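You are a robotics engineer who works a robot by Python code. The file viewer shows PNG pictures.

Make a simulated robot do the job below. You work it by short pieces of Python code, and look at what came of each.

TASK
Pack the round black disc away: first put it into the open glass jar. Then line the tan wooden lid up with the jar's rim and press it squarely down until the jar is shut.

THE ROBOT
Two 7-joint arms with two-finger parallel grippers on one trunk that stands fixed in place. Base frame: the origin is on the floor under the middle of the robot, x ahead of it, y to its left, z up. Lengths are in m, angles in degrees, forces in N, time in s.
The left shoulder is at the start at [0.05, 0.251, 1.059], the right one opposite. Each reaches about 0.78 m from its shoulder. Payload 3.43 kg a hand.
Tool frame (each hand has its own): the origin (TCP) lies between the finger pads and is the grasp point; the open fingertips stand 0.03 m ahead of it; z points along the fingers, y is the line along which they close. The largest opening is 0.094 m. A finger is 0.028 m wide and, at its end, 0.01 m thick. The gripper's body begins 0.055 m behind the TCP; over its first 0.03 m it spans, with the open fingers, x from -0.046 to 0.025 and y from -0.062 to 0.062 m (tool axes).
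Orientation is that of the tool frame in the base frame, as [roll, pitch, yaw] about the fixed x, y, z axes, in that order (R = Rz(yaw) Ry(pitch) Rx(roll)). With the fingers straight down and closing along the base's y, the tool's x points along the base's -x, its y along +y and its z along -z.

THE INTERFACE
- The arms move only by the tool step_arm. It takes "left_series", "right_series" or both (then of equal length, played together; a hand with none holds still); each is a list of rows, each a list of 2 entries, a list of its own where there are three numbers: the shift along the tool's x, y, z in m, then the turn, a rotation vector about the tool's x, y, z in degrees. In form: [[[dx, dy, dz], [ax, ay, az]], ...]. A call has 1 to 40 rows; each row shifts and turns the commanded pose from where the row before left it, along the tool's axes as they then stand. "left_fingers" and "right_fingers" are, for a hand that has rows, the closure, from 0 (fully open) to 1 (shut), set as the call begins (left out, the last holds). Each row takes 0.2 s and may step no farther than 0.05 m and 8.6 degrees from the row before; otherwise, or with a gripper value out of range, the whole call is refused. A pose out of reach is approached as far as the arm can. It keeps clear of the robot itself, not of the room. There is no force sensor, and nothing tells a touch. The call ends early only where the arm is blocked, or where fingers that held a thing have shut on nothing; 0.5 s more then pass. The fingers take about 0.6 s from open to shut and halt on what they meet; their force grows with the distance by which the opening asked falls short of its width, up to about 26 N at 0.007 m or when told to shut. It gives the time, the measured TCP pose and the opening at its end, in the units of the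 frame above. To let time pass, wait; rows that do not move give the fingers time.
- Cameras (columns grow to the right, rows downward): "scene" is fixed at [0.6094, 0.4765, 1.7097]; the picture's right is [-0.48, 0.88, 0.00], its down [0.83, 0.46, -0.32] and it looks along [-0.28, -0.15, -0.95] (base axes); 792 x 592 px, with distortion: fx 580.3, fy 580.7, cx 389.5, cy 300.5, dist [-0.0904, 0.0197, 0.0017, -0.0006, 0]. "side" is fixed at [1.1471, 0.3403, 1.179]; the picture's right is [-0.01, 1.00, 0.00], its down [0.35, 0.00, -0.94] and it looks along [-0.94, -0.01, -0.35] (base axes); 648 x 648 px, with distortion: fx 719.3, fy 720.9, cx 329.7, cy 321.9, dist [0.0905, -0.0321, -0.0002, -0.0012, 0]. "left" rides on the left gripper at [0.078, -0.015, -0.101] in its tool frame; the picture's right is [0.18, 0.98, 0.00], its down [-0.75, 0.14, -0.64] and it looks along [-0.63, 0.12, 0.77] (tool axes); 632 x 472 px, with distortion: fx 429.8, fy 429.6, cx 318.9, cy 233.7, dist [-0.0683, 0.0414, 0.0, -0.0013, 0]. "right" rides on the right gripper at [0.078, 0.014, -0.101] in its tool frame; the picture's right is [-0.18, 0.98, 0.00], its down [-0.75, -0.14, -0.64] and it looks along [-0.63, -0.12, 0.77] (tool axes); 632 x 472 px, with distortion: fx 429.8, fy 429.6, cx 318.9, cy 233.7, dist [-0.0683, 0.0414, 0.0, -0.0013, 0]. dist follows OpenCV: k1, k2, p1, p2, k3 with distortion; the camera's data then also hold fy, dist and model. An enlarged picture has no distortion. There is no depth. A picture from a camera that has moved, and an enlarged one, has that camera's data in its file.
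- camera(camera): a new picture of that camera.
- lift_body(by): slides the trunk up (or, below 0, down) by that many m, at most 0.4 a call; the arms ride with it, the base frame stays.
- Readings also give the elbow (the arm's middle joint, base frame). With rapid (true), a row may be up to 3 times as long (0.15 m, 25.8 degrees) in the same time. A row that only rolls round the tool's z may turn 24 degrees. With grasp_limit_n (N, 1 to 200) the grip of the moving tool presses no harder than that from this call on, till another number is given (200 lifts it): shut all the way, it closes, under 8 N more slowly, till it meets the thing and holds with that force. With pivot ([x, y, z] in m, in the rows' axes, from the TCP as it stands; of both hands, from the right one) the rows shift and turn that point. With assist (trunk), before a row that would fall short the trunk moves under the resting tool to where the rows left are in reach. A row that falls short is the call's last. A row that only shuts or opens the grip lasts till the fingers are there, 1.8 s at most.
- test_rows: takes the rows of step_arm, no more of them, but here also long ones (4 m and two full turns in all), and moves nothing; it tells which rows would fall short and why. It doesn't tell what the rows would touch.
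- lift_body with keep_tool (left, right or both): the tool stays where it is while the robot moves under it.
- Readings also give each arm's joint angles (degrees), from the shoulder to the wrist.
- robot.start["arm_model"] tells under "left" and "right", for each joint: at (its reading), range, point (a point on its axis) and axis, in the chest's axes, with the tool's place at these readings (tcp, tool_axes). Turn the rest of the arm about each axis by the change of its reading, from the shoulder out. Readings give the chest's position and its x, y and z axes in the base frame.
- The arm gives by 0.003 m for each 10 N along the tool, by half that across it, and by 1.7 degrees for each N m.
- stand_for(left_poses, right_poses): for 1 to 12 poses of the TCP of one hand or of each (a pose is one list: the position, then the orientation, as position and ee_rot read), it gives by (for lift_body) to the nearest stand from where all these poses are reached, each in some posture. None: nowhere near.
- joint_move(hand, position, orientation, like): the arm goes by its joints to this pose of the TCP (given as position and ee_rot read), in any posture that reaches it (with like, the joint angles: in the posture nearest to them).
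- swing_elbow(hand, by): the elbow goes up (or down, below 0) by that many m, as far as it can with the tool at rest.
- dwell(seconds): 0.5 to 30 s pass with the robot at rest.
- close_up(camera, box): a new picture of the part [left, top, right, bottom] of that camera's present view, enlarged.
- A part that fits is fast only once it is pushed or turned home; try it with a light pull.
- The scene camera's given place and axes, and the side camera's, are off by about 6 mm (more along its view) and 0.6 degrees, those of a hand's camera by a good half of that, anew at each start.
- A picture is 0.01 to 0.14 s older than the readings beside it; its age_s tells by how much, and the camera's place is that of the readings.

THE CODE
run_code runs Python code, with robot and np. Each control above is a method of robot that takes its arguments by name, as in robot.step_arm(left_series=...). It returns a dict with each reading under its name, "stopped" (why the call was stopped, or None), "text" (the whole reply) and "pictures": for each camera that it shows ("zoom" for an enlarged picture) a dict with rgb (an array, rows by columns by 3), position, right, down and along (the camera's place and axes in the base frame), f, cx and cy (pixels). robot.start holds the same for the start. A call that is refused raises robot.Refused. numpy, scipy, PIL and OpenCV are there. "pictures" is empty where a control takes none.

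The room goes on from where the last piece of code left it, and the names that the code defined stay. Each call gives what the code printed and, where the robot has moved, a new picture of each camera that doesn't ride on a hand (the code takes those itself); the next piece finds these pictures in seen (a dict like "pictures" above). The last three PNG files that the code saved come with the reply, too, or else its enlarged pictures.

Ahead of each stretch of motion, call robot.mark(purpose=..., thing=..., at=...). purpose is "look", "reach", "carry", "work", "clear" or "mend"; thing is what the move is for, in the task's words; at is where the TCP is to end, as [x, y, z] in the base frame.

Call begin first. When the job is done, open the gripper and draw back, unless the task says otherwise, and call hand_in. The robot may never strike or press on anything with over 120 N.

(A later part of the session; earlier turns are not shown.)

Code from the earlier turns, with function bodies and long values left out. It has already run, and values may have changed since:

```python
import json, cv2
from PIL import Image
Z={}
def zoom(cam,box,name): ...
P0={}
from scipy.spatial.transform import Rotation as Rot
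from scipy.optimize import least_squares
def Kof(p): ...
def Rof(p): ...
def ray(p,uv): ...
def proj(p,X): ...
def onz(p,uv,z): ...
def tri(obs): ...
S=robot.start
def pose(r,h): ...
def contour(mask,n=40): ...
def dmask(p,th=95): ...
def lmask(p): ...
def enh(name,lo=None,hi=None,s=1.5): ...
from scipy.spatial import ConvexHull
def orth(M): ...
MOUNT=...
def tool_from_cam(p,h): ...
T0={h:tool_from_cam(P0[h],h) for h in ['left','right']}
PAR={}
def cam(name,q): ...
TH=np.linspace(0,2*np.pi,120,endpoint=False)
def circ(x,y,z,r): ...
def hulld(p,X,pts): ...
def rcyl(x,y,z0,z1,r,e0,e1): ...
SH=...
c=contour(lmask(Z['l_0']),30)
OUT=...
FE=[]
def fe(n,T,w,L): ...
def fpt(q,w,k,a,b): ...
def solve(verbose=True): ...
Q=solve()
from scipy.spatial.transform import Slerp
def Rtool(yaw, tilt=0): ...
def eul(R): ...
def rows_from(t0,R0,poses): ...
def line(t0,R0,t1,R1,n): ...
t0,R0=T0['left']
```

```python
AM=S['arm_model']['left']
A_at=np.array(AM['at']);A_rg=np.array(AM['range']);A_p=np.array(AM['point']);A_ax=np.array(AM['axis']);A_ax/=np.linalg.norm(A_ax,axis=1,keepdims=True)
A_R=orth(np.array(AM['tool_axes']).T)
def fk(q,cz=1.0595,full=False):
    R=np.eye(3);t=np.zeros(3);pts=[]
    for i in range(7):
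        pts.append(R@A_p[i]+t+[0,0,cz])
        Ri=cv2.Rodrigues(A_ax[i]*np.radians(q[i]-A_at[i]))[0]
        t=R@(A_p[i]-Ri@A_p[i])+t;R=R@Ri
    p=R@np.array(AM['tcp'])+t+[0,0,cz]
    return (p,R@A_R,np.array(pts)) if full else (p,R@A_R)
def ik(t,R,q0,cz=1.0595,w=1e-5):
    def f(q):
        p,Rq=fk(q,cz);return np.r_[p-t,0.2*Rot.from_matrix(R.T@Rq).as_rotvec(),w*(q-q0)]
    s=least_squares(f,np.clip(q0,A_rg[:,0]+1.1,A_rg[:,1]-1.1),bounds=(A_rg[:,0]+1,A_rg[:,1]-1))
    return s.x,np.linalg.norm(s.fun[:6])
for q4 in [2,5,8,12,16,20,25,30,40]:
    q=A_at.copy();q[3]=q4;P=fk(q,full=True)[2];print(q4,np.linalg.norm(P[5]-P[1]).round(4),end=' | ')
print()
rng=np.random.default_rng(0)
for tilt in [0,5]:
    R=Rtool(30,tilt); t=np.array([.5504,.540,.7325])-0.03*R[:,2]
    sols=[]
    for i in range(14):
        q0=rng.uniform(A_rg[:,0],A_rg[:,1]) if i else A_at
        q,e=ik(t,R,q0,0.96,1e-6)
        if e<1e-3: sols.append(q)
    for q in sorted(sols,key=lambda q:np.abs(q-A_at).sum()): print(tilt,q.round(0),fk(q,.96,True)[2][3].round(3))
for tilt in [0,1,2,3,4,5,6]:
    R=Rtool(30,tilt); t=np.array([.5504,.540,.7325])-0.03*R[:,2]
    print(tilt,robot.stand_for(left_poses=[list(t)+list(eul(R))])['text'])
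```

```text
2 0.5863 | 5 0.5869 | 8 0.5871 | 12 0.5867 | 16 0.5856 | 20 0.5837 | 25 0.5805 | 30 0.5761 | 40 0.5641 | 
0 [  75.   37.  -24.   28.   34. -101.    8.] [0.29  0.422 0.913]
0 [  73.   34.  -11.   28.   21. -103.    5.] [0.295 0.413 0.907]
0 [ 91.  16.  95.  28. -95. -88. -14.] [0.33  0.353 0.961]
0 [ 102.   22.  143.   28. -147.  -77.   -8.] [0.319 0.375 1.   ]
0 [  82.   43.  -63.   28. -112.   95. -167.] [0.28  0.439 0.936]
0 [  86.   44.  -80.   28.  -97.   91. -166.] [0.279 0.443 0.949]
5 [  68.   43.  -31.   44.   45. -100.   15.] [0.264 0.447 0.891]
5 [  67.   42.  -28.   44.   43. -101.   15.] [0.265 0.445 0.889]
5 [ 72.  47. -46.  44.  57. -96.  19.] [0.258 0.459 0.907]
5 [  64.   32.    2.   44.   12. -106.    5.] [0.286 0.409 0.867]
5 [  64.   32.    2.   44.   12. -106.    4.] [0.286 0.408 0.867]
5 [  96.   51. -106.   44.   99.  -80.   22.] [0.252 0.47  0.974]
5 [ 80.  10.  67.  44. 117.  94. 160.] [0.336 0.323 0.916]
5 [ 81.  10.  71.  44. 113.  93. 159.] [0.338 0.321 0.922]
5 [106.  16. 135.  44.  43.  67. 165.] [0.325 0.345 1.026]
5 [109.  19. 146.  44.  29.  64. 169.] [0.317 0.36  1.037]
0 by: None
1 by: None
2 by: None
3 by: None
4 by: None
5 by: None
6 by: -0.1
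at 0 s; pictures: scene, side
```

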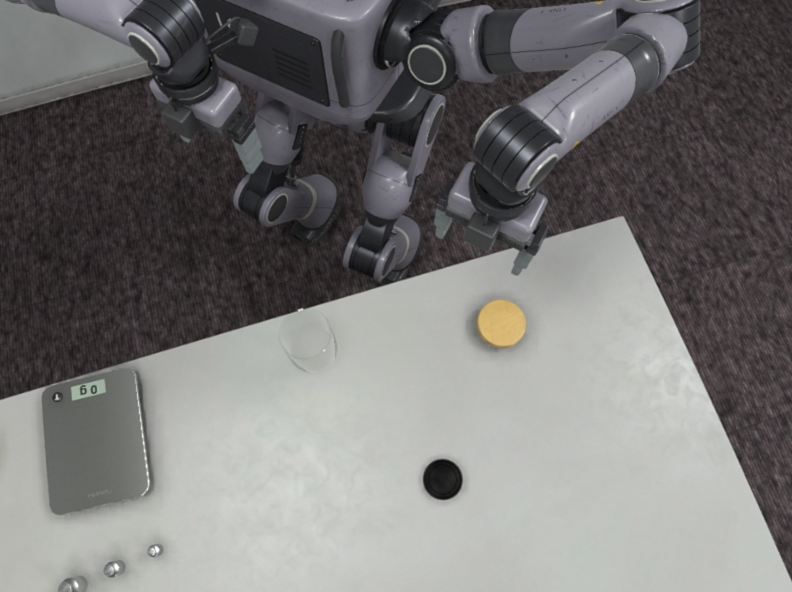

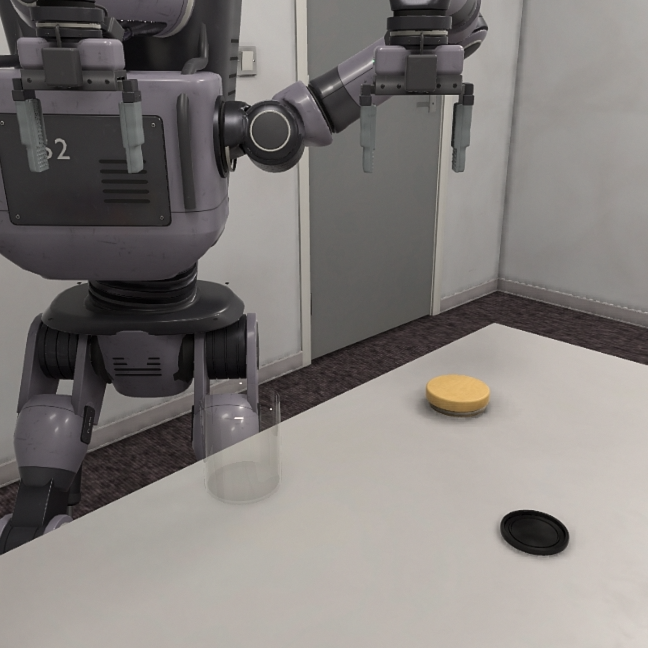

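```python
from math import comb
def bez(P,n,R0,R1,ease=True,rot_end=1.0):
    P=np.array(P,float);k=len(P)-1;u=np.linspace(0,1,400)
    C=sum(comb(k,i)*(u**i*(1-u)**(k-i))[:,None]*P[i] for i in range(k+1))
    s=np.r_[0,np.cumsum(np.linalg.norm(np.diff(C,axis=0),axis=1))];s/=s[-1]
    if ease:
        v=np.minimum(np.minimum(np.arange(n)+0.7,np.arange(n)[::-1]+0.5),2.5)
    else: v=np.ones(n)
    w=np.cumsum(v)/v.sum()
    sl=Slerp([0,1],Rot.from_matrix([R0,R1]))
    return [(np.array([np.interp(x,s,C[:,j]) for j in range(3)]),sl(min(1,x/rot_end)).as_matrix()) for x in w]
t0,R0=T0['left']
hov=np.array([.5504,.540,.875])
for name,mid in [('straight',[]),('a',[[.33,.45,.90]]),('b',[[.30,.44,.85]]),('c',[[.40,.38,.88]]),('d',[[.33,.36,.9]]),('e',[[.30,.54,.86]]),('f',[[.52,.42,1.0]]),('g',[[.30,.43,.83],[.35,.45,.82]])]:
    for yaw in [0,30]:
        rows=rows_from(t0,R0,bez([t0]+mid+[hov],14,R0,Rtool(yaw)))
        print(name,yaw,robot.test_rows(left_series=rows)['text'])
```

```text
straight 0 left hand would fall short: row 13, 14 (row 13: joint 1, 2, 5 at its end (1 is at the shoulder); short by 0.007 m and 0.0 degrees; another posture of the arm reaches the last pose; with assist the robot looks for a place from which the rows are in reach)
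straight 30 left hand would fall short: row 13, 14 (row 13: joint 1, 2, 5 at its end (1 is at the shoulder); short by 0.006 m and 1.0 degrees; another posture of the arm reaches the last pose; with assist the robot looks for a place from which the rows are in reach)
a 0 left hand would fall short: row 13, 14 (row 13: joint 1, 2, 5 at its end (1 is at the shoulder); short by 0.006 m and 0.0 degrees; another posture of the arm reaches the last pose; with assist the robot looks for a place from which the rows are in reach)
a 30 left hand would fall short: row 13, 14 (row 13: joint 1 at its end (1 is at the shoulder); short by 0.007 m and 1.0 degrees; another posture of the arm reaches the last pose; with assist the robot looks for a place from which the rows are in reach)
b 0 every row is in reach
b 30 every row is in reach
c 0 left hand would fall short: row 13, 14 (row 13: joint 1, 2, 5 at its end (1 is at the shoulder); short by 0.007 m and 0.0 degrees; another posture of the arm reaches the last pose; with assist the robot looks for a place from which the rows are in reach)
c 30 left hand would fall short: row 13, 14 (row 13: joint 1, 2, 5 at its end (1 is at the shoulder); short by 0.007 m and 0.0 degrees; another posture of the arm reaches the last pose; with assist the robot looks for a place from which the rows are in reach)
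d 0 left hand would fall short: row 13, 14 (row 13: joint 1, 2 at its end (1 is at the shoulder); short by 0.006 m and 0.0 degrees; another posture of the arm reaches the last pose; with assist the robot looks for a place from which the rows are in reach)
d 30 left hand would fall short: row 13, 14 (row 13: joint 1, 2 at its end (1 is at the shoulder); short by 0.006 m and 0.0 degrees; another posture of the arm reaches the last pose; with assist the robot looks for a place from which the rows are in reach)
e 0 every row is in reach
e 30 every row is in reach
f 0 left hand would fall short: row 13 (row 13: joint 1, 2 at its end (1 is at the shoulder); short by 0.01 m and 0.0 degrees; another posture of the arm reaches the last pose; with assist the robot looks for a place from which the rows are in reach)
f 30 left hand would fall short: row 13, 14 (row 13: joint 1, 2 at its end (1 is at the shoulder); short by 0.01 m and 1.0 degrees; another posture of the arm reaches the last pose; with assist the robot looks for a place from which the rows are in reach)
g 0 every row is in reach
g 30 every row is in reach
at 0 s; pictures: scene, side
```

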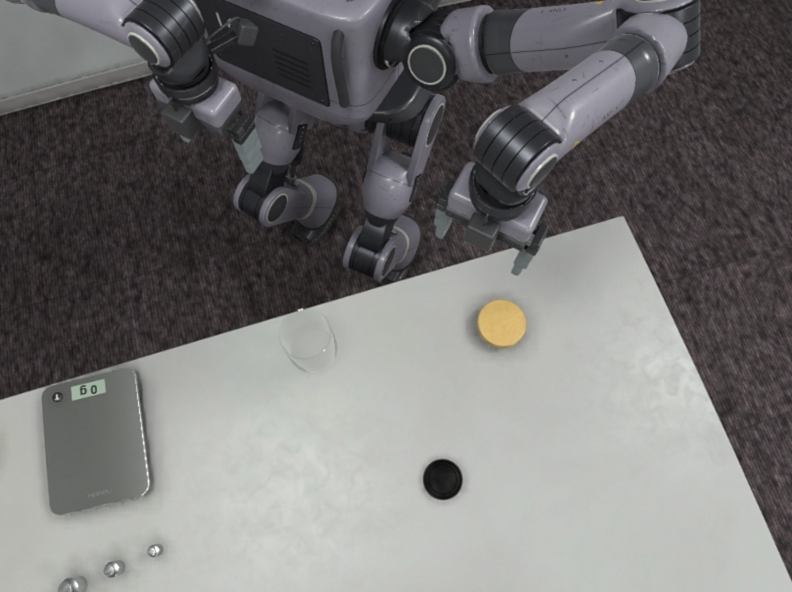

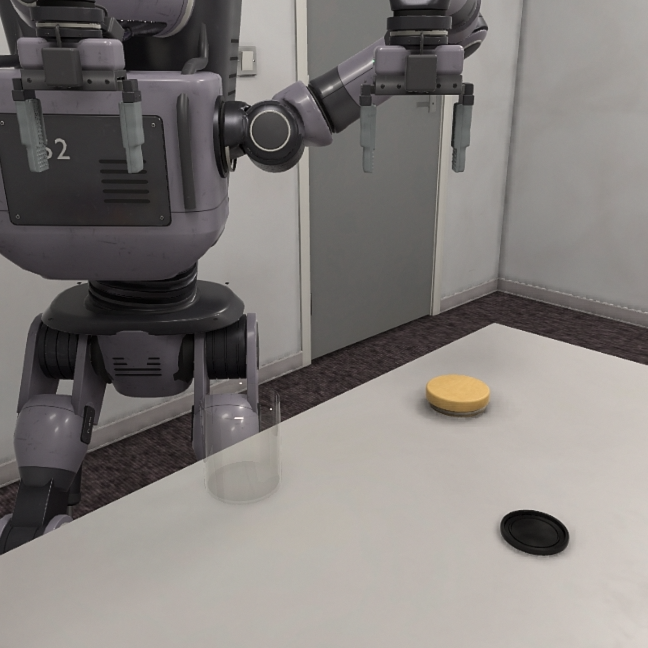

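```python
RD=Rtool(0);dz=np.array([0,0,.07])
hov=np.array([.5504,.540,.870])
for mid in [[.30,.44,.85],[.30,.48,.85],[.31,.48,.87],[.32,.50,.88]]:
    ps=bez([t0,mid,hov],13,R0,RD)
    way=[[.5504,.540,.7625],[.545,.53,.82],[.51,.40,.89],[.4641,.2424,.89],[.4641,.2424,.868],[.44,.28,.90],[.30,.46,.86],[.27,.51,.82],[.27,.51,.772],[.28,.49,.84],[.38,.36,.90],[.4641,.2424,.895],[.4641,.2424,.85],[.4641,.2424,.97]]
    ps+=[(np.array(w)+dz,RD) for w in way]
    print(mid,robot.test_rows(left_series=rows_from(t0,R0,ps))['text'], max(np.linalg.norm(r[0]) for r in rows_from(t0,R0,ps)[:13]))
```

```text
[0.3, 0.44, 0.85] every row is in reach 0.037139501881420005
[0.3, 0.48, 0.85] every row is in reach 0.036890201951195654
[0.31, 0.48, 0.87] every row is in reach 0.035848651299595635
[0.32, 0.5, 0.88] left hand would fall short: row 12, 13, 14, 15 (row 12: joint 1 at its end (1 is at the shoulder); short by 0.008 m and 0.0 degrees; another posture of the arm reaches the last pose; with assist the robot looks for a place from which the rows are in reach) 0.03527172522006827
at 0 s; pictures: scene, side
```

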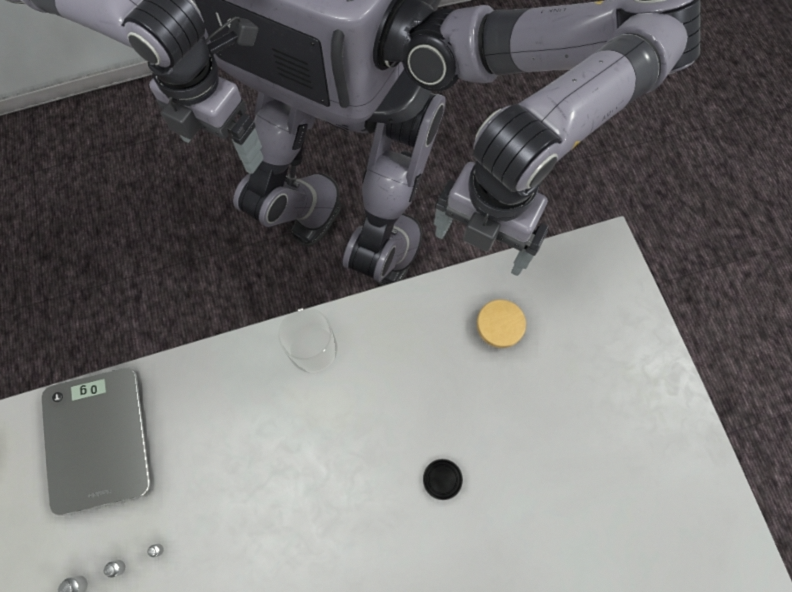

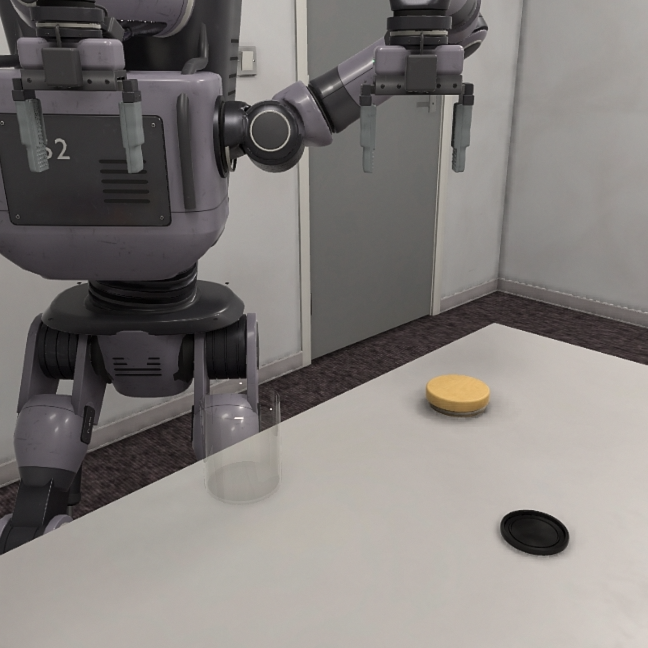

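```python
ps=bez([t0,[.30,.48,.845],hov],14,R0,RD)
rows=rows_from(t0,R0,ps)
tx=robot.test_rows(left_series=rows)['text'];print(tx)
assert 'every row' in tx
robot.mark(purpose='reach',thing='round black disc',at=[.5504,.540,.7625])
r=robot.step_arm(left_series=rows,left_fingers=0.0)
print(r['text'])
if r['stopped'] is None and np.linalg.norm(np.array(r['left_position'])-hov)<0.006:
    r=robot.lift_body(by=-0.08)
    print(r['text'])
```

```text
every row is in reach
t: 3.6
left_position: [0.5507, 0.5378, 0.8705]
left_ee_rot: [-179.9, 0.0, 180.0]
left_grip_width: 0.0938
left_joint angles: [77.9, 39.9, -41.6, 28.6, 49.6, -99.6, -18.9]
left_elbow: [0.2842, 0.43, 1.026]
right_position: [0.3339, 0.0684, 1.0827]
right_ee_rot: [180.0, -0.1, -180.0]
right_grip_width: 0.094
right_joint angles: [122.9, -3.3, -85.2, 78.8, -58.1, 98.2, -94.1]
right_elbow: [0.2989, -0.2139, 1.2215]
left joints allow a turn about the tool's z of: [150.0, -190.0]
trunk travel left (down, up): [-0.275, 0.157]
chest position: [-0.0003, 0.0003, 1.0598]
chest axes: [[1.0, 0.0, -0.0001], [0.0, 1.0, 0.0001], [0.0001, -0.0001, 1.0]]
t: 5.1
left_position: [0.5503, 0.5399, 0.7898]
left_ee_rot: [179.9, 0.2, 179.9]
left_grip_width: 0.0938
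left_joint angles: [78.0, 40.2, -42.2, 29.1, 50.2, -99.6, -18.5]
left_elbow: [0.2841, 0.4345, 0.9433]
right_position: [0.3346, 0.068, 1.0039]
right_ee_rot: [180.0, -0.1, -180.0]
right_grip_width: 0.094
right_joint angles: [123.0, -3.3, -85.2, 78.7, -57.9, 98.3, -94.2]
right_elbow: [0.2971, -0.2138, 1.142]
trunk travel left (down, up): [-0.195, 0.237]
chest position: [0.0001, -0.0006, 0.9791]
chest axes: [[1.0, 0.0, 0.0001], [0.0, 1.0, 0.0001], [-0.0001, -0.0001, 1.0]]
at 5 s; pictures: scene, side
```

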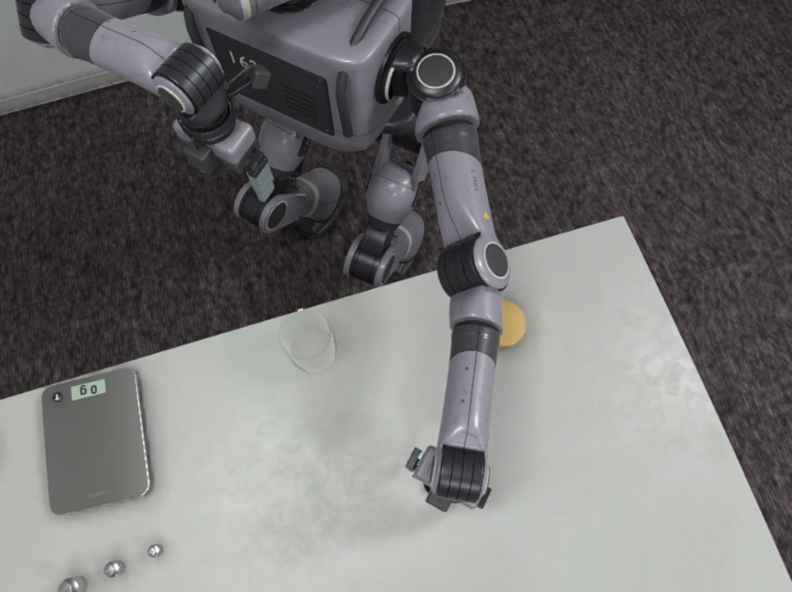

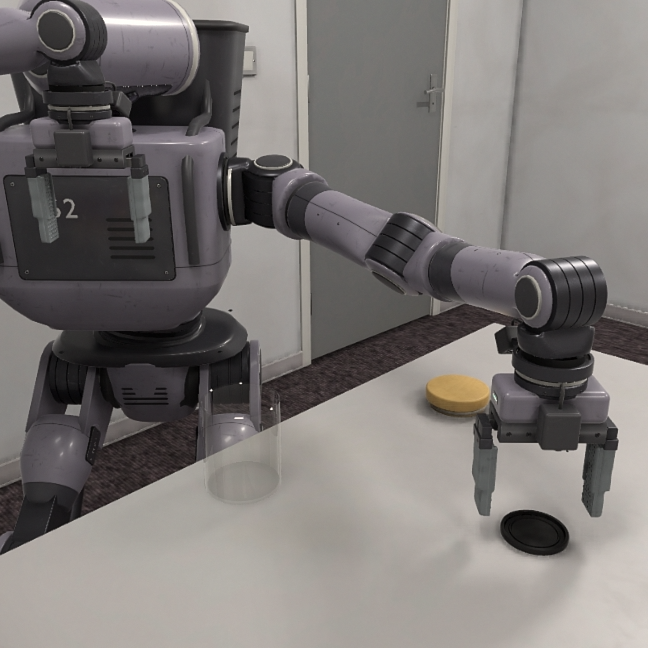

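```python
def snap(c,name,save=True):
    p=robot.camera(camera=c)['pictures'][c];Z[name]=p
    if save: Image.fromarray(p['rgb']).save(name+'.png')
    return p
p=snap('left','l_1');T1=tool_from_cam(p,'left');print(T1[0].round(4),eul(T1[1]).round(2))
zoom('side',[465,405,625,565],'s_1')
def overlay(name,q,shapes=(),T=None,w=.094,extra=(),out=None):
    p=cam(name,q);im=Z[name]['rgb'].copy()
    for X in [SH[s](q) for s in shapes]+list(extra):
        uv=proj(p,X);H=ConvexHull(uv)
        for a in uv[H.vertices][::3]: cv2.circle(im,(int(round(a[0])),int(round(a[1]))),1,(255,0,0),-1)
    if T is not None:
        for k,bs in [('c',[-1,1]),('s',[-2,-1,1,2])]:
            for a in [-1,1]:
                for b in bs:
                    if k=='s' and (a==1)!=(name[0] in 'l'): continue
                    uv=proj(p,T[0]+T[1]@fpt(q,w,k,a,b))[0];print(name,k,a,b,uv.round(1))
                    cv2.circle(im,(int(round(uv[0])),int(round(uv[1]))),1,(0,255,0),-1)
    Image.fromarray(im).save((out or name)+'.png')
overlay('l_1',Q,['disc'],T1);overlay('s_1',Q,['disc'],T1)
```

```text
[0.5506 0.5386 0.7897] [ 1.7995e+02 -3.0000e-02 -1.7992e+02]
s_1 (648, 648, 3) {'position': array([1.1471, 0.3403, 1.179 ]), 'right': array([-0.0082,  1.    ,  0.    ]), 'down': array([ 0.3494,  0.0029, -0.937 ]), 'along': array([-0.9369, -0.0077, -0.3494]), 'f': 2951.7, 'cx': -548.4, 'cy': -335.6, 'age_s': 0.065}
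l_1 c -1 -1 [176.4 176.7]
l_1 c -1 1 [439.2 215.5]
l_1 c 1 -1 [173.7 101.4]
l_1 c 1 1 [468.2 150.5]
l_1 s 1 -2 [ 42.  336.5]
l_1 s 1 -1 [184.7 352.8]
l_1 s 1 1 [498.9 384.2]
l_1 s 1 2 [609.9 394.4]
s_1 c -1 -1 [ 96.  461.6]
s_1 c -1 1 [501.5 462.5]
s_1 c 1 -1 [ 73.4 392.9]
s_1 c 1 1 [464.4 393.7]
s_1 s -1 -2 [177.2 135.4]
s_1 s -1 -1 [257.2 135.5]
s_1 s -1 1 [452.5 135.9]
s_1 s -1 2 [532.6 136. ]
at 5 s; pictures: l_1.png, s_1.png
```

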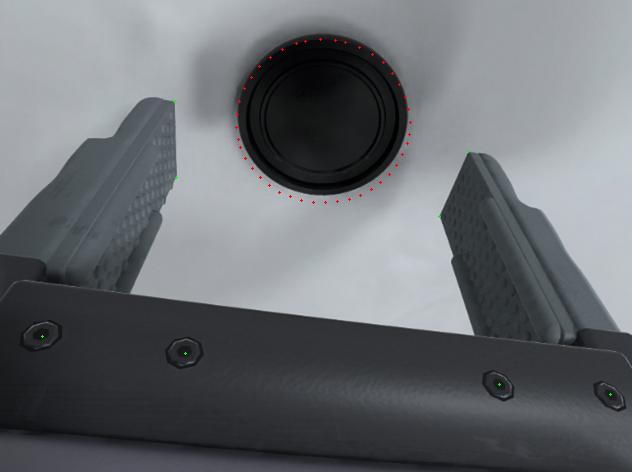

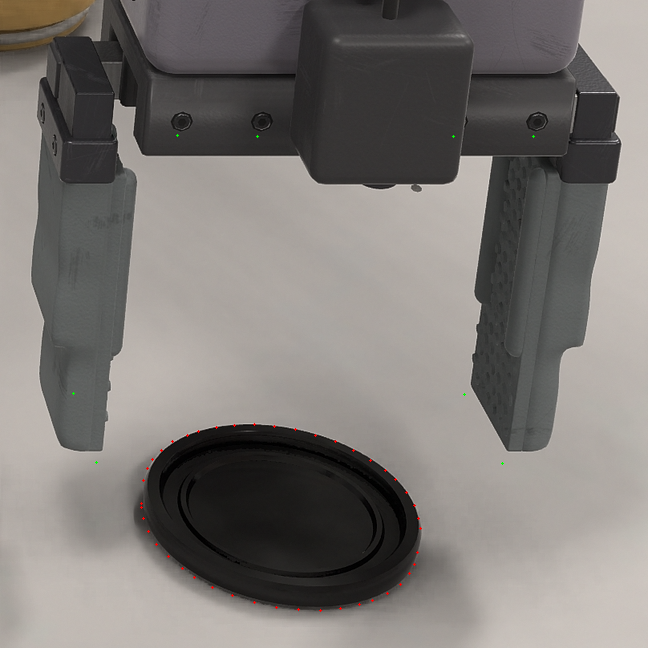

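```python
TP={'L0':T0['left'],'R0':T0['right'],'L1':T1}
RIDE={n:('L0' if n[0]=='l' else 'R0') for n in Z if n[0] in 'lr'};RIDE['l_1']='L1'
FE=[(n,'L0' if T is T0['left'] else 'R0',w,k,a,b,uv) for n,T,w,k,a,b,uv in FE]
def addpose(k,T,sp=0.0015,sr=0.25):
    TP[k]=T
    for i in range(3): PAR[f'{k}t{i}']=(0,sp);PAR[f'{k}r{i}']=(0,np.radians(sr))
for k in list(TP): addpose(k,TP[k])
def tool(k,q):
    t,R=TP[k];return t+[q[f'{k}t{i}'] for i in range(3)],Rot.from_rotvec([q[f'{k}r{i}'] for i in range(3)]).as_matrix()@R
def cam(name,q):
    p=dict(Z[name]);c=name[0];R=Rof(p)
    o=np.array(p['position'])+R.T@np.array([q[f'{c}t{i}'] for i in range(3)])
    R2=Rot.from_rotvec([q[f'{c}r{i}'] for i in range(3)]).as_matrix()@R
    if name in RIDE and RIDE[name]+'t0' in q:
        t,Rt=TP[RIDE[name]];t2,Rt2=tool(RIDE[name],q);D=Rt2@Rt.T
        o=t2+D@(o-t);R2=R2@D.T
    p['position']=o;p['right'],p['down'],p['along']=R2
    return p
def solve(verbose=True,warm=None,show=None):
    names=list(PAR);x0=np.array([PAR[n][0] for n in names],float);sg=np.array([PAR[n][1] for n in names])
    def res(u,rep=False):
        q=dict(zip(names,x0+u*sg));r=[u];C={};TT={k:tool(k,q) for k in TP}
        def g(n):
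            if n not in C:C[n]=cam(n,q)
            return C[n]
        for n,s,pts in OUT:
            e=hulld(g(n),SH[s](q),pts); sig=(1.5 if Z[n]['f']>1000 else 0.8)*max(1,np.sqrt(len(pts)/8))
            r.append(e/sig)
            if rep:print(n,s,np.sqrt((e**2).mean()).round(2),end=' | ')
        for n,kk,w,k,a,b,uv in FE:
            t,R=TT[kk];e=proj(g(n),t+R@fpt(q,w,k,a,b))[0]-uv
            r.append(e/(1.5 if Z[n]['f']>1000 else 1.0))
            if rep and np.abs(e).max()>2:print('\n',n,k,a,b,e.round(1),end='')
        return np.concatenate(r)
    u0=np.array([((warm or {}).get(n,x)-x)/s for n,x,s in zip(names,x0,sg)])
    s=least_squares(res,u0,loss='soft_l1',f_scale=2,max_nfev=10)
    q=dict(zip(names,x0+s.x*sg)); sd=np.sqrt(np.diag(np.linalg.inv(s.jac.T@s.jac)))*sg
    if verbose: res(s.x,True)
    print();print('; '.join(f'{n}={q[n]:.4f}±{d:.4f}' for n,d in zip(names,sd) if show is None or n.startswith(show)))
    return q
def proj(p,X):
    c=(np.array(X,float).reshape(-1,3)-p['position'])@np.array([p['right'],p['down'],p['along']]).T
    x=c[:,0]/c[:,2];y=c[:,1]/c[:,2]
    if 'dist' in p:
        k1,k2,p1,p2,k3=p['dist'];r2=x*x+y*y;k=1+k1*r2+k2*r2*r2
        x,y=x*k+2*p1*x*y+p2*(r2+2*x*x),y*k+p1*(r2+2*y*y)+2*p2*x*y
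    return np.c_[p['f']*x+p['cx'],p.get('fy',p['f'])*y+p['cy']]
m=dmask(Z['l_1'],60);m[215:]=0;m[:,:200]=0;m[:,425:]=0
OUT.append(('l_1','disc',contour(m,24)))
fe('s_1','L1',.094,[('c',-1,-1,(103,451)),('c',-1,1,(508,451)),('c',1,1,(471,383)),('s',-1,-2,(181.5,121)),('s',-1,-1,(261.5,121)),('s',-1,2,(537,121))])
import time;tt=time.time()
Q=solve(warm=Q);print(time.time()-tt)
t,R=tool('L1',Q);print('disc - tool',np.array([Q['dx'],Q['dy'],Q['tz']])-(t+0.03*R[:,2]),eul(R))
```

```text
s_disc disc 1.43 | c_disc disc 0.61 | l_disc disc 0.9 | s_lid lid 0.6 | s_lid plug 0.35 | c_lid lid 0.43 | l_0 lid 0.37 | s_jar rimo 1.21 | s_jar floor 0.59 | s_jar jar 1.65 | c_jar rimo 1.44 | c_jar rimi 1.23 | c_jar jar 1.5 | r_jar rimo 0.53 | r_jar jar 0.5 | r_jar floor 0.72 | l_jar rimo 1.57 | l_jar jar 1.09 | l_1 disc 0.83 | 
st0=0.0014±0.0019; sr0=0.0050±0.0016; st1=-0.0012±0.0017; sr1=-0.0022±0.0022; st2=-0.0055±0.0026; sr2=0.0020±0.0013; ct0=-0.0048±0.0016; cr0=-0.0012±0.0015; ct1=-0.0016±0.0015; cr1=-0.0040±0.0018; ct2=-0.0061±0.0027; cr2=-0.0019±0.0021; lt0=0.0012±0.0002; lr0=-0.0008±0.0017; lt1=-0.0000±0.0004; lr1=0.0085±0.0012; lt2=0.0061±0.0006; lr2=0.0004±0.0011; rt0=0.0037±0.0002; rr0=-0.0004±0.0021; rt1=-0.0011±0.0004; rr1=0.0033±0.0018; rt2=0.0018±0.0007; rr2=0.0017±0.0019; fa=0.0139±0.0001; fb=0.0009±0.0002; fc=0.0300±0.0005; sx=0.0249±0.0003; s1=0.0216±0.0001; s2=0.0393±0.0002; sz=-0.0644±0.0006; tz=0.7301±0.0015; dx=0.5496±0.0011; dy=0.5408±0.0012; dr=0.0326±0.0001; dh=0.0067±0.0003; lx=0.2691±0.0011; ly=0.5102±0.0012; lr=0.0426±0.0002; lh=0.0247±0.0005; lt=0.0149±0.0005; pr=0.0377±0.0006; jx=0.4638±0.0010; jy=0.2427±0.0010; jr=0.0424±0.0002; ji=0.0394±0.0002; jh=0.1027±0.0005; jf=0.0036±0.0004; L0t0=-0.0009±0.0010; L0r0=0.0058±0.0014; L0t1=-0.0004±0.0010; L0r1=-0.0015±0.0020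; L0t2=-0.0010±0.0011; L0r2=-0.0022±0.0025; R0t0=0.0004±0.0011; R0r0=0.0049±0.0018; R0t1=-0.0005±0.0013; R0r1=-0.0013±0.0023; R0t2=-0.0017±0.0011; R0r2=-0.0004±0.0030; L1t0=0.0002±0.0011; L1r0=0.0052±0.0022; L1t1=0.0013±0.0012; L1r1=-0.0036±0.0035; L1t2=0.0028±0.0014; L1r2=-0.0001±0.0034
4.193543434143066
disc - tool [-0.00125478  0.00075794 -0.03237003] [ 1.79654569e+02  1.72562613e-01 -1.79928905e+02]
at 5 s; pictures: none, as the robot has not moved
```

```python
def shift_rows(d,fr,R=RD,rot=(0,0,0)):
    fr=np.array(fr,float);fr/=fr.sum()
    return [[(R.T@(np.array(d)*f)).round(5).tolist(),(R.T@(np.array(rot)*f)).round(3).tolist()] for f in fr]
rows=shift_rows([-0.0012,0.0007,-0.0312],[3,3,2,1])
print(robot.test_rows(left_series=rows)['text'])
robot.mark(purpose='reach',thing='round black disc',at=[.5494,.5393,.7585])
r=robot.step_arm(left_series=rows,left_fingers=0.17);print(r['text'])
p=snap('left','l_2');T2=tool_from_cam(p,'left');print(T2[0].round(4),eul(T2[1]).round(2))
zoom('side',[462,435,622,595],'s_2')
```

```text
every row is in reach
t: 6.2
left_position: [0.548, 0.539, 0.76]
left_ee_rot: [179.9, 0.2, -180.0]
left_grip_width: 0.0778
left_joint angles: [73.9, 40.4, -41.2, 29.8, 50.8, -96.5, -18.3]
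left_elbow: [0.2784, 0.4357, 0.9288]
right_position: [0.3346, 0.0677, 1.0035]
right_ee_rot: [180.0, -0.1, 179.9]
right_grip_width: 0.094
right_joint angles: [123.0, -3.3, -85.3, 78.8, -57.9, 98.2, -94.2]
right_elbow: [0.2971, -0.2138, 1.142]
left joints allow a turn about the tool's z of: [150.0, -190.0]
trunk travel left (down, up): [-0.195, 0.237]
chest position: [0.0, -0.0007, 0.9792]
chest axes: [[1.0, 0.0, 0.0004], [0.0, 1.0, 0.0003], [-0.0004, -0.0003, 1.0]]
[0.5483 0.5392 0.7591] [-179.95    0.18 -179.86]
s_2 (648, 648, 3) {'position': array([1.1471, 0.3403, 1.179 ]), 'right': array([-0.0082,  1.    ,  0.    ]), 'down': array([ 0.3494,  0.0029, -0.937 ]), 'along': array([-0.9369, -0.0077, -0.3494]), 'f': 2956.2, 'cx': -536.9, 'cy': -457.0, 'age_s': 0.074}
at 6 s; pictures: scene, side, l_2.png, s_2.png
```

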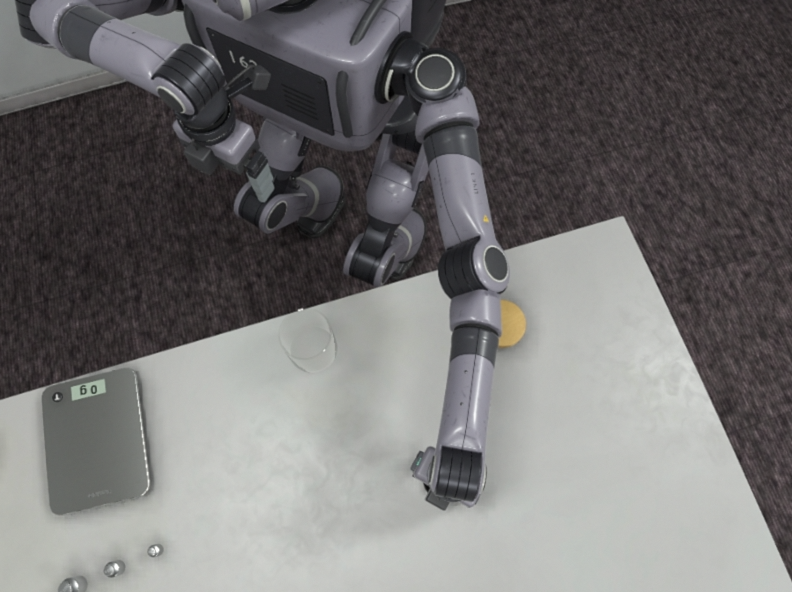

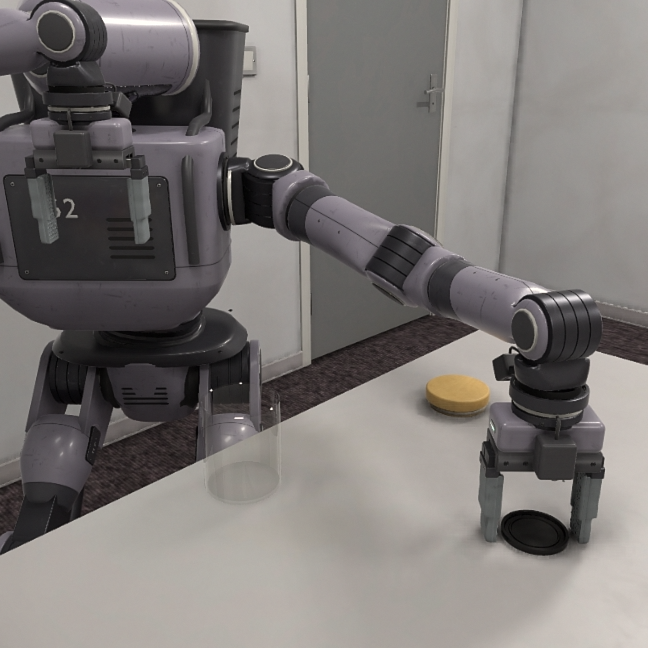

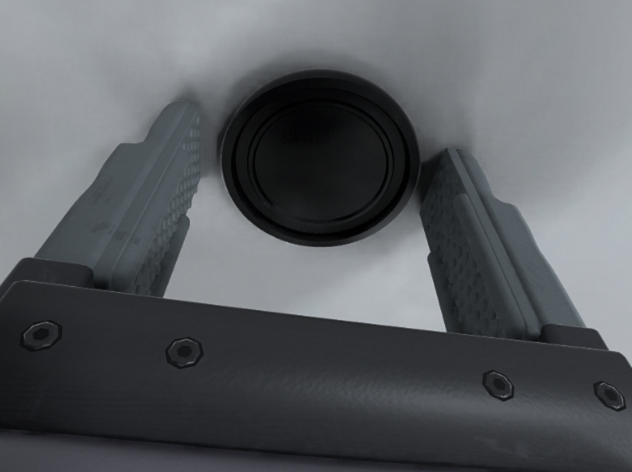

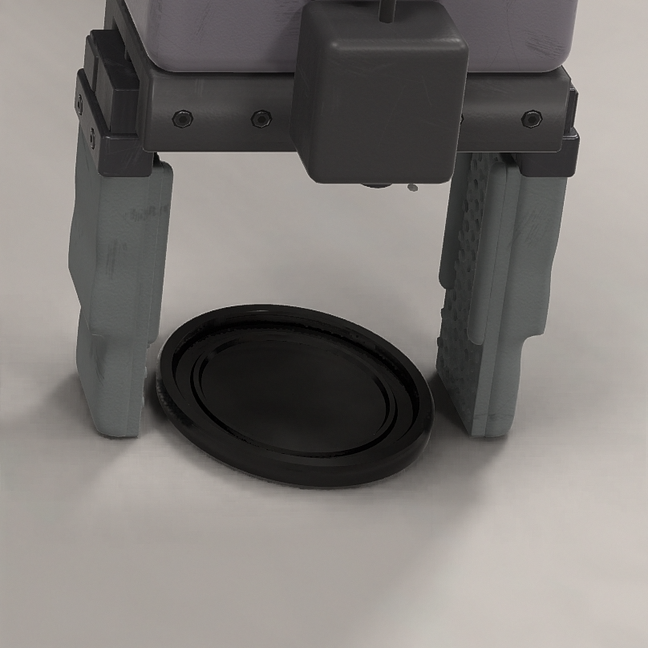

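```python
addpose('L2',T2);RIDE['l_2']='L2'
OUT.append(('l_2','disc',[(220.5,165),(420.5,163),(322,69),(322,246.5)]))
fe('s_2','L2',.0779,[('c',-1,-1,(138,437)),('c',-1,1,(471,437)),('c',1,1,(436,368)),('s',-1,-2,(182,119)),('s',-1,-1,(261,119)),('s',-1,2,(532.5,119))])
Q=solve(warm=Q,show=('L','d','tz'))
t,R=tool('L2',Q);print('disc - tool',np.array([Q['dx'],Q['dy'],Q['tz']])-(t+0.03*R[:,2]),eul(R))
```

```text
s_disc disc 1.47 | c_disc disc 0.6 | l_disc disc 0.9 | s_lid lid 0.63 | s_lid plug 0.4 | c_lid lid 0.42 | l_0 lid 0.38 | s_jar rimo 1.2 | s_jar floor 0.64 | s_jar jar 1.75 | c_jar rimo 1.46 | c_jar rimi 1.22 | c_jar jar 1.49 | r_jar rimo 0.5 | r_jar jar 0.47 | r_jar floor 0.72 | l_jar rimo 1.53 | l_jar jar 1.12 | l_1 disc 0.86 | l_2 disc 0.43 | 
tz=0.7296±0.0011; dx=0.5494±0.0009; dy=0.5405±0.0009; dr=0.0326±0.0001; dh=0.0066±0.0003; L0t0=-0.0011±0.0009; L0r0=0.0054±0.0013; L0t1=-0.0007±0.0009; L0r1=-0.0015±0.0020; L0t2=-0.0015±0.0010; L0r2=-0.0022±0.0024; L1t0=-0.0000±0.0009; L1r0=0.0048±0.0021; L1t1=0.0009±0.0009; L1r1=-0.0029±0.0034; L1t2=0.0022±0.0010; L1r2=0.0002±0.0034; L2t0=0.0005±0.0009; L2r0=0.0039±0.0024; L2t1=0.0008±0.0009; L2r1=-0.0036±0.0033; L2t2=0.0010±0.0010; L2r2=-0.0004±0.0035
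disc - tool [ 0.00040846  0.00033485 -0.0005512 ] [ 179.82395302    0.38618582 -179.88846031]
at 6 s; pictures: none, as the robot has not moved
```

```python
r=robot.step_arm(left_series=[[[0,0,0],[0,0,0]]],left_fingers=1.0,grasp_limit_n=14);print(r['text'])
p=snap('left','l_3');T3=tool_from_cam(p,'left');print(T3[0].round(4),eul(T3[1]).round(2))
cmd=np.array([.5489,.5393,.7587])
tgt=np.array([.4640,.2425,.885])
ps=bez([cmd,cmd+[-.003,-.003,.09],[.52,.43,.905],tgt],14,RD,RD)
rows=rows_from(cmd,RD,ps)
print(np.array([p[0] for p in ps]).round(3));print(robot.test_rows(left_series=rows)['text'])
```

```text
t: 7.6
left_position: [0.5479, 0.5386, 0.76]
left_ee_rot: [179.9, 0.2, 179.9]
left_grip_width: 0.0646
left_joint angles: [73.8, 40.5, -41.2, 30.1, 50.8, -96.7, -18.2]
left_elbow: [0.2784, 0.4375, 0.9284]
right_position: [0.334, 0.0673, 1.0032]
right_ee_rot: [180.0, -0.1, -180.0]
right_grip_width: 0.094
right_joint angles: [123.0, -3.3, -85.3, 78.8, -57.9, 98.2, -94.2]
right_elbow: [0.2971, -0.2138, 1.142]
left joints allow a turn about the tool's z of: [150.0, -190.0]
trunk travel left (down, up): [-0.195, 0.237]
chest position: [0.0001, -0.0007, 0.9791]
chest axes: [[1.0, 0.0, 0.0001], [0.0, 1.0, 0.0002], [-0.0001, -0.0002, 1.0]]
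[0.5482 0.5389 0.7592] [-1.7994e+02  1.6000e-01 -1.7993e+02]
[[0.549 0.539 0.767]
 [0.547 0.534 0.788]
 [0.543 0.52  0.816]
 [0.537 0.499 0.839]
 [0.53  0.474 0.856]
 [0.522 0.446 0.869]
 [0.514 0.417 0.878]
 [0.506 0.387 0.884]
 [0.498 0.357 0.887]
 [0.489 0.327 0.889]
 [0.48  0.297 0.889]
 [0.471 0.267 0.887]
 [0.466 0.249 0.886]
 [0.464 0.242 0.885]]
every row is in reach
at 8 s; pictures: scene, side, l_3.png
```

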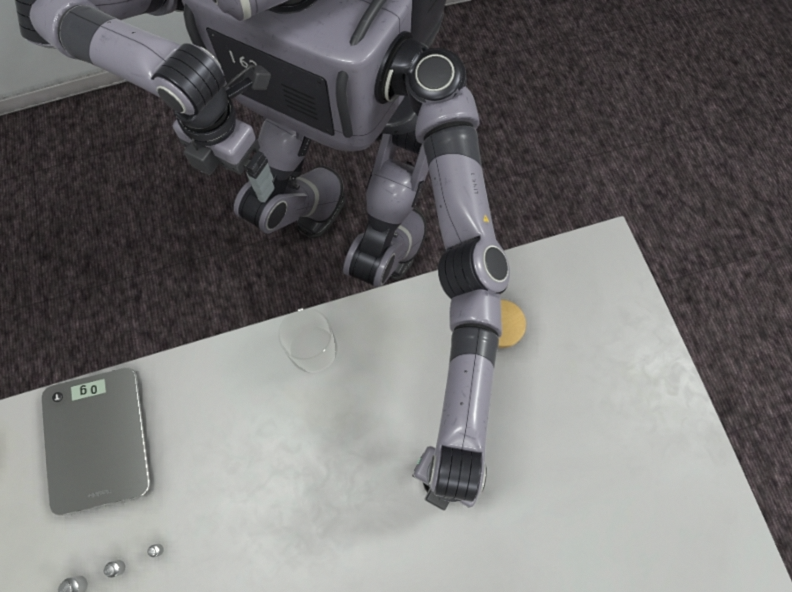

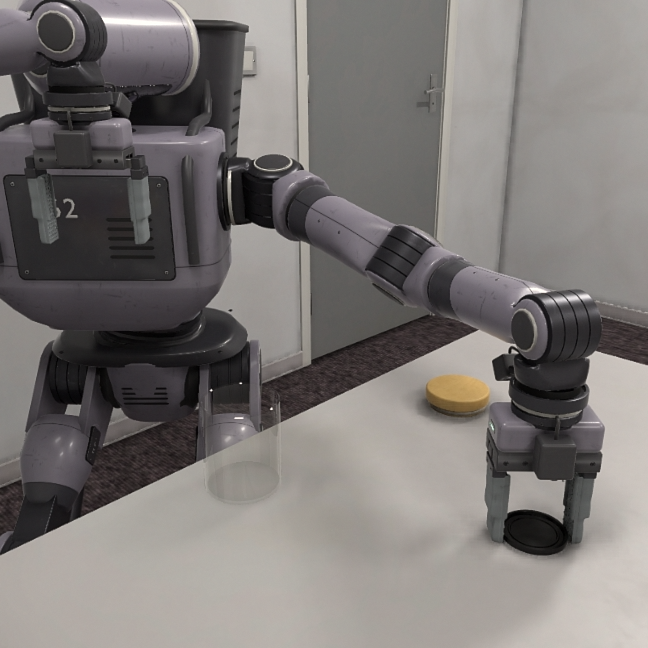

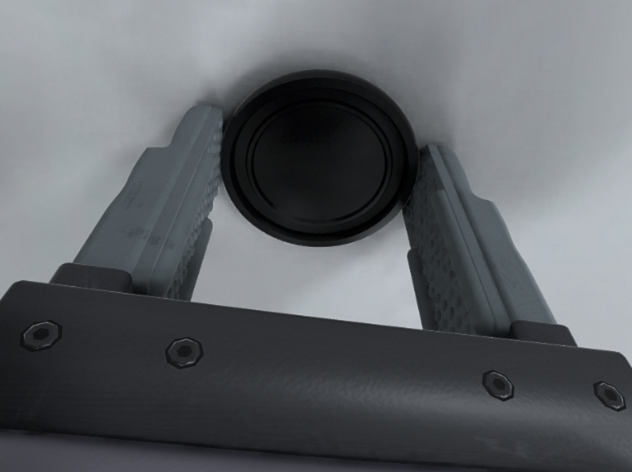

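```python
robot.mark(purpose='carry',thing='round black disc',at=[.464,.2425,.864])
r=robot.step_arm(left_series=rows);print(r['text'])
cmd=tgt.copy()
p=snap('left','l_4');T4=tool_from_cam(p,'left');print(T4[0].round(4),eul(T4[1]).round(2))
zoom('side',[150,265,330,445],'s_4')
overlay('s_4',Q,['rimo'],T4,.0646,out='s_4')
```

```text
t: 10.9
left_position: [0.4647, 0.2434, 0.8844]
left_ee_rot: [179.9, 0.1, 179.9]
left_grip_width: 0.0646
left_joint angles: [95.0, 44.8, -79.0, 95.0, 94.8, -104.0, 51.1]
left_elbow: [0.2754, 0.4452, 0.9979]
right_position: [0.3344, 0.0672, 1.0028]
right_ee_rot: [180.0, -0.1, 179.9]
right_grip_width: 0.094
right_joint angles: [123.2, -3.3, -85.6, 78.8, -57.6, 97.9, -94.3]
right_elbow: [0.2965, -0.2153, 1.1442]
left joints allow a turn about the tool's z of: [220.0, -120.0]
trunk travel left (down, up): [-0.195, 0.237]
chest position: [0.0003, -0.0005, 0.9791]
chest axes: [[1.0, 0.0, -0.0001], [0.0, 1.0, 0.0], [0.0001, 0.0, 1.0]]
[0.4656 0.2416 0.8845] [ 1.8000e+02 -3.0000e-02 -1.7995e+02]
s_4 (648, 648, 3) {'position': array([1.1471, 0.3403, 1.179 ]), 'right': array([-0.0082,  1.    ,  0.    ]), 'down': array([ 0.3494,  0.0029, -0.937 ]), 'along': array([-0.9369, -0.0077, -0.3494]), 'f': 2601.1, 'cx': 646.1, 'cy': 205.0, 'age_s': 0.084}
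s_4 c -1 -1 [194.8 440.1]
s_4 c -1 1 [426.7 441.2]
s_4 c 1 -1 [210.6 399.1]
s_4 c 1 1 [434.7 400.1]
s_4 s -1 -2 [144.6 141.9]
s_4 s -1 -1 [210.2 142.2]
s_4 s -1 1 [370.5 142.8]
s_4 s -1 2 [436.2 143.1]
at 11 s; pictures: scene, side, l_4.png, s_4.png
```

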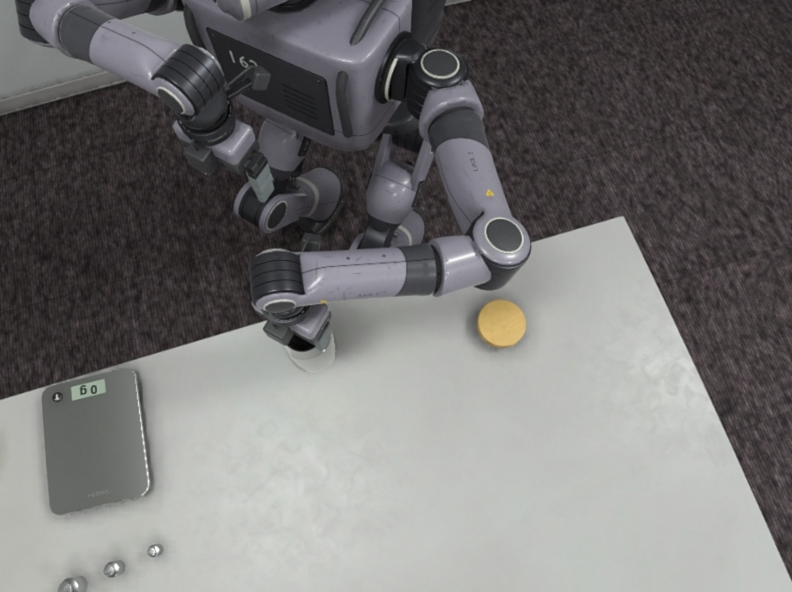

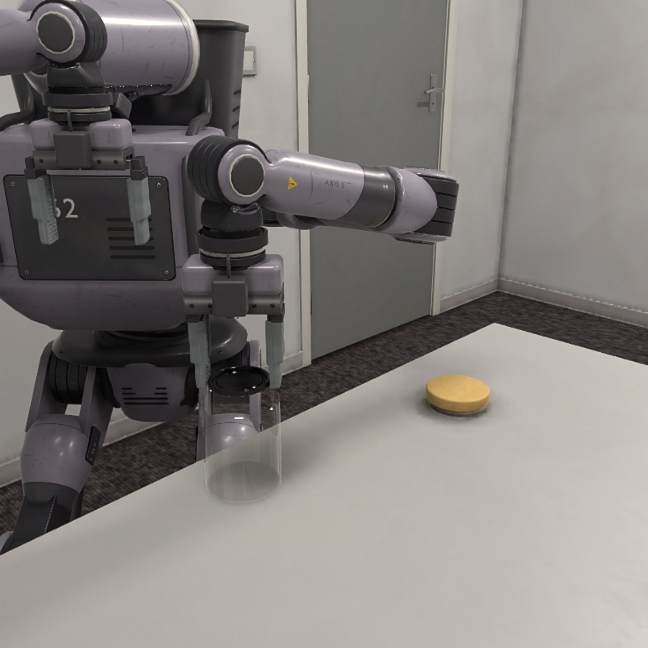

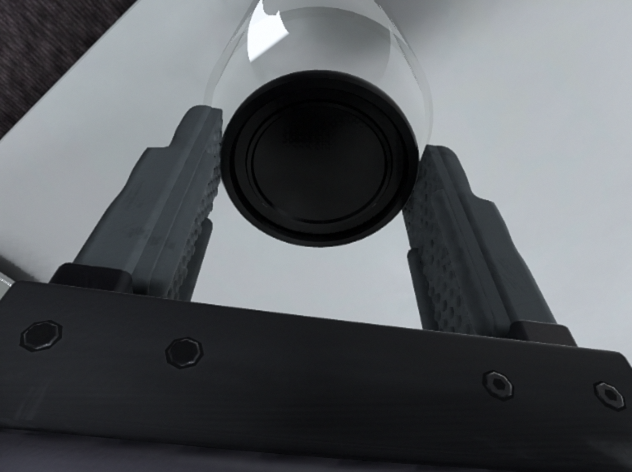

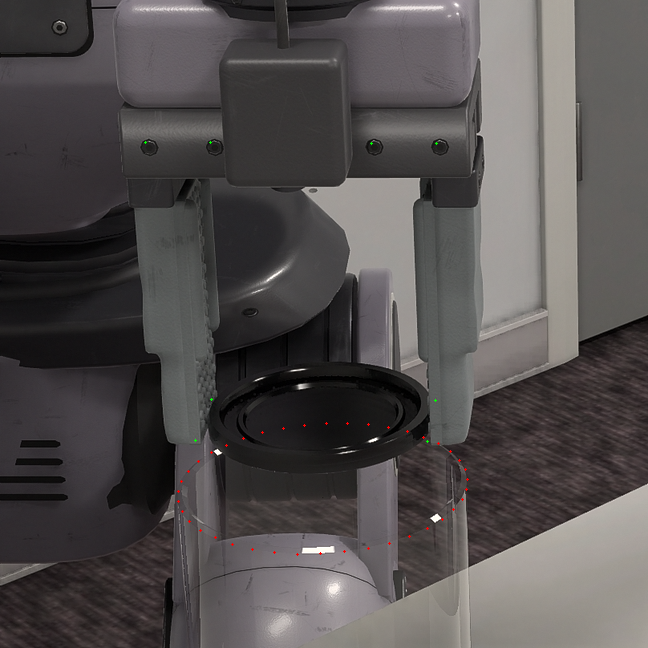

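```python
zoom('left',[180,0,460,209],'l_4z');enh('l_4z')
addpose('L4',T4);RIDE['l_4']=RIDE['l_4z']='L4'
overlay('l_4z',Q,['rimo','rimi'],out='l_4zo')
```

```text
l_4z (472, 632, 3) {'position': array([0.3881, 0.2269, 0.9855]), 'right': array([-1.845e-01,  9.829e-01,  1.000e-04]), 'down': array([0.7524, 0.1411, 0.6434]), 'along': array([ 0.6324,  0.1188, -0.7655]), 'f': 946.6, 'cx': 312.6, 'cy': 526.7, 'age_s': 0.072}
at 11 s; pictures: l_4z.png, l_4z_e.png, l_4zo.png
```

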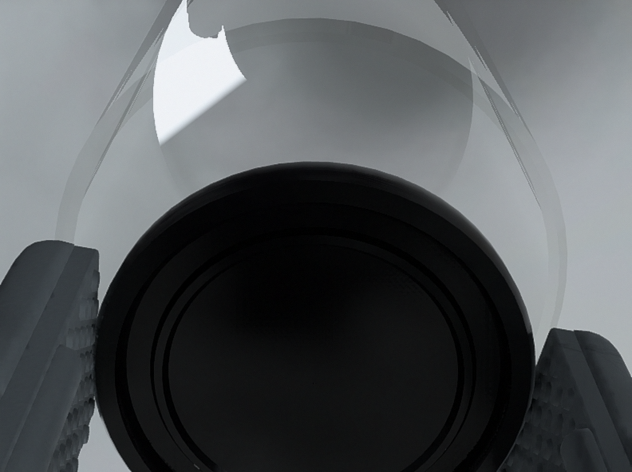

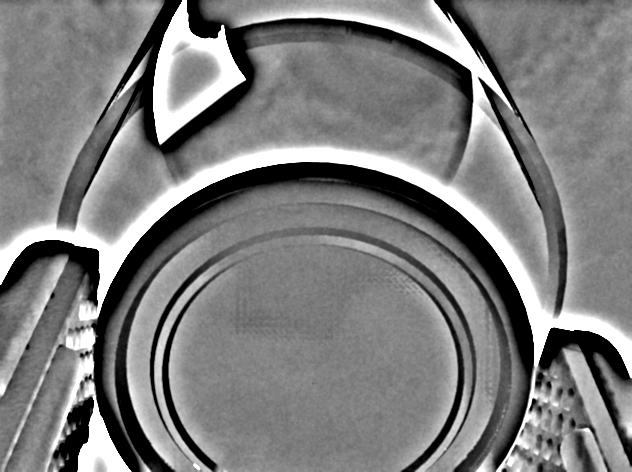

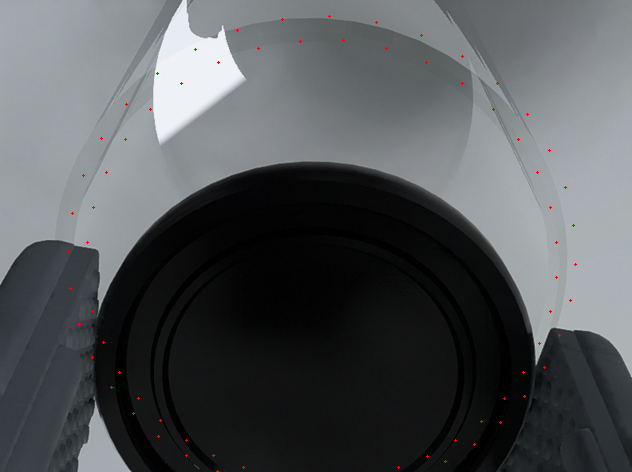

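```python
OUT+=[('l_4z','rimo',[(56,230),(567,262),(315,18),(420,41),(240,27),(561,315)]),
      ('l_4z','rimi',[(75,235),(548,262)]),
      ('l_4z','floor',[(153,100),(473,100),(455,175)]),
      ('l_4z','jar',[(165,1),(452,1)])]
fe('s_4','L4',.0646,[('c',-1,-1,(199.5,444)),('c',-1,1,(431,445)),('s',-1,-2,(149,147)),('s',-1,-1,(214.5,147)),('s',-1,1,(374.5,147)),('s',-1,2,(440,147))])
Q=solve(warm=Q,show=('L4','j','tz','l'))
t,R=tool('L4',Q);off4=np.array([Q['jx'],Q['jy'],Q['tz']+Q['jh']])-(t+0.03*R[:,2]);print('rim - tips',off4,eul(R))
```

```text
s_disc disc 1.55 | c_disc disc 0.72 | l_disc disc 0.93 | s_lid lid 0.59 | s_lid plug 0.33 | c_lid lid 0.43 | l_0 lid 0.4 | s_jar rimo 0.84 | s_jar floor 1.12 | s_jar jar 2.38 | c_jar rimo 1.55 | c_jar rimi 0.87 | c_jar jar 1.26 | r_jar rimo 0.83 | r_jar jar 0.81 | r_jar floor 0.92 | l_jar rimo 1.68 | l_jar jar 1.12 | l_1 disc 0.88 | l_2 disc 0.51 | l_4z rimo 0.93 | l_4z rimi 0.23 | l_4z floor 0.35 | l_4z jar 5.09 | 
lt0=0.0011±0.0001; lr0=-0.0010±0.0015; lt1=-0.0000±0.0004; lr1=0.0081±0.0011; lt2=0.0061±0.0006; lr2=-0.0000±0.0011; tz=0.7297±0.0010; lx=0.2689±0.0009; ly=0.5094±0.0009; lr=0.0427±0.0002; lh=0.0247±0.0005; lt=0.0149±0.0005; jx=0.4637±0.0008; jy=0.2417±0.0008; jr=0.0425±0.0001; ji=0.0396±0.0001; jh=0.1030±0.0004; jf=0.0039±0.0004; L4t0=-0.0001±0.0008; L4r0=0.0014±0.0013; L4t1=0.0010±0.0008; L4r1=0.0004±0.0026; L4t2=-0.0008±0.0008; L4r2=-0.0000±0.0040
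rim - tips [-0.00174377 -0.00089221 -0.02097419] [ 1.79922429e+02 -5.64318612e-02 -1.79956878e+02]
at 11 s; pictures: none, as the robot has not moved
```

```python
d=np.array([-0.0018,-0.0008,-0.0192])
r=robot.step_arm(left_series=shift_rows(d,[3,2,1]));cmd=cmd+d;print(r['left_position'],r['left_grip_width'],r['stopped'])
p=snap('left','l_5');T5=tool_from_cam(p,'left');print(T5[0].round(4),eul(T5[1]).round(2))
rem=off4-(T5[0]-T4[0]);print('left to rim',rem)
zoom('side',[150,285,330,465],'s_5')
if r['stopped'] is None and np.linalg.norm(rem[:2])<0.0025:
    r=robot.step_arm(left_series=[[[0,0,0],[0,0,0]]],left_fingers=0.18);print(r['left_position'],r['left_grip_width'],r['stopped'])
    zoom('side',[165,360,325,520],'s_6')
```

```text
[0.4627, 0.2436, 0.8659] 0.0646 None
[0.4614 0.2421 0.8646] [-1.7995e+02  8.0000e-02 -1.7996e+02]
left to rim [ 0.0024548  -0.00138951 -0.00111419]
s_5 (648, 648, 3) {'position': array([1.1471, 0.3403, 1.179 ]), 'right': array([-0.0082,  1.    ,  0.    ]), 'down': array([ 0.3494,  0.0029, -0.937 ]), 'along': array([-0.9369, -0.0077, -0.3494]), 'f': 2602.3, 'cx': 646.3, 'cy': 132.9, 'age_s': 0.065}
at 12 s; pictures: scene, side, l_5.png, s_5.png
```

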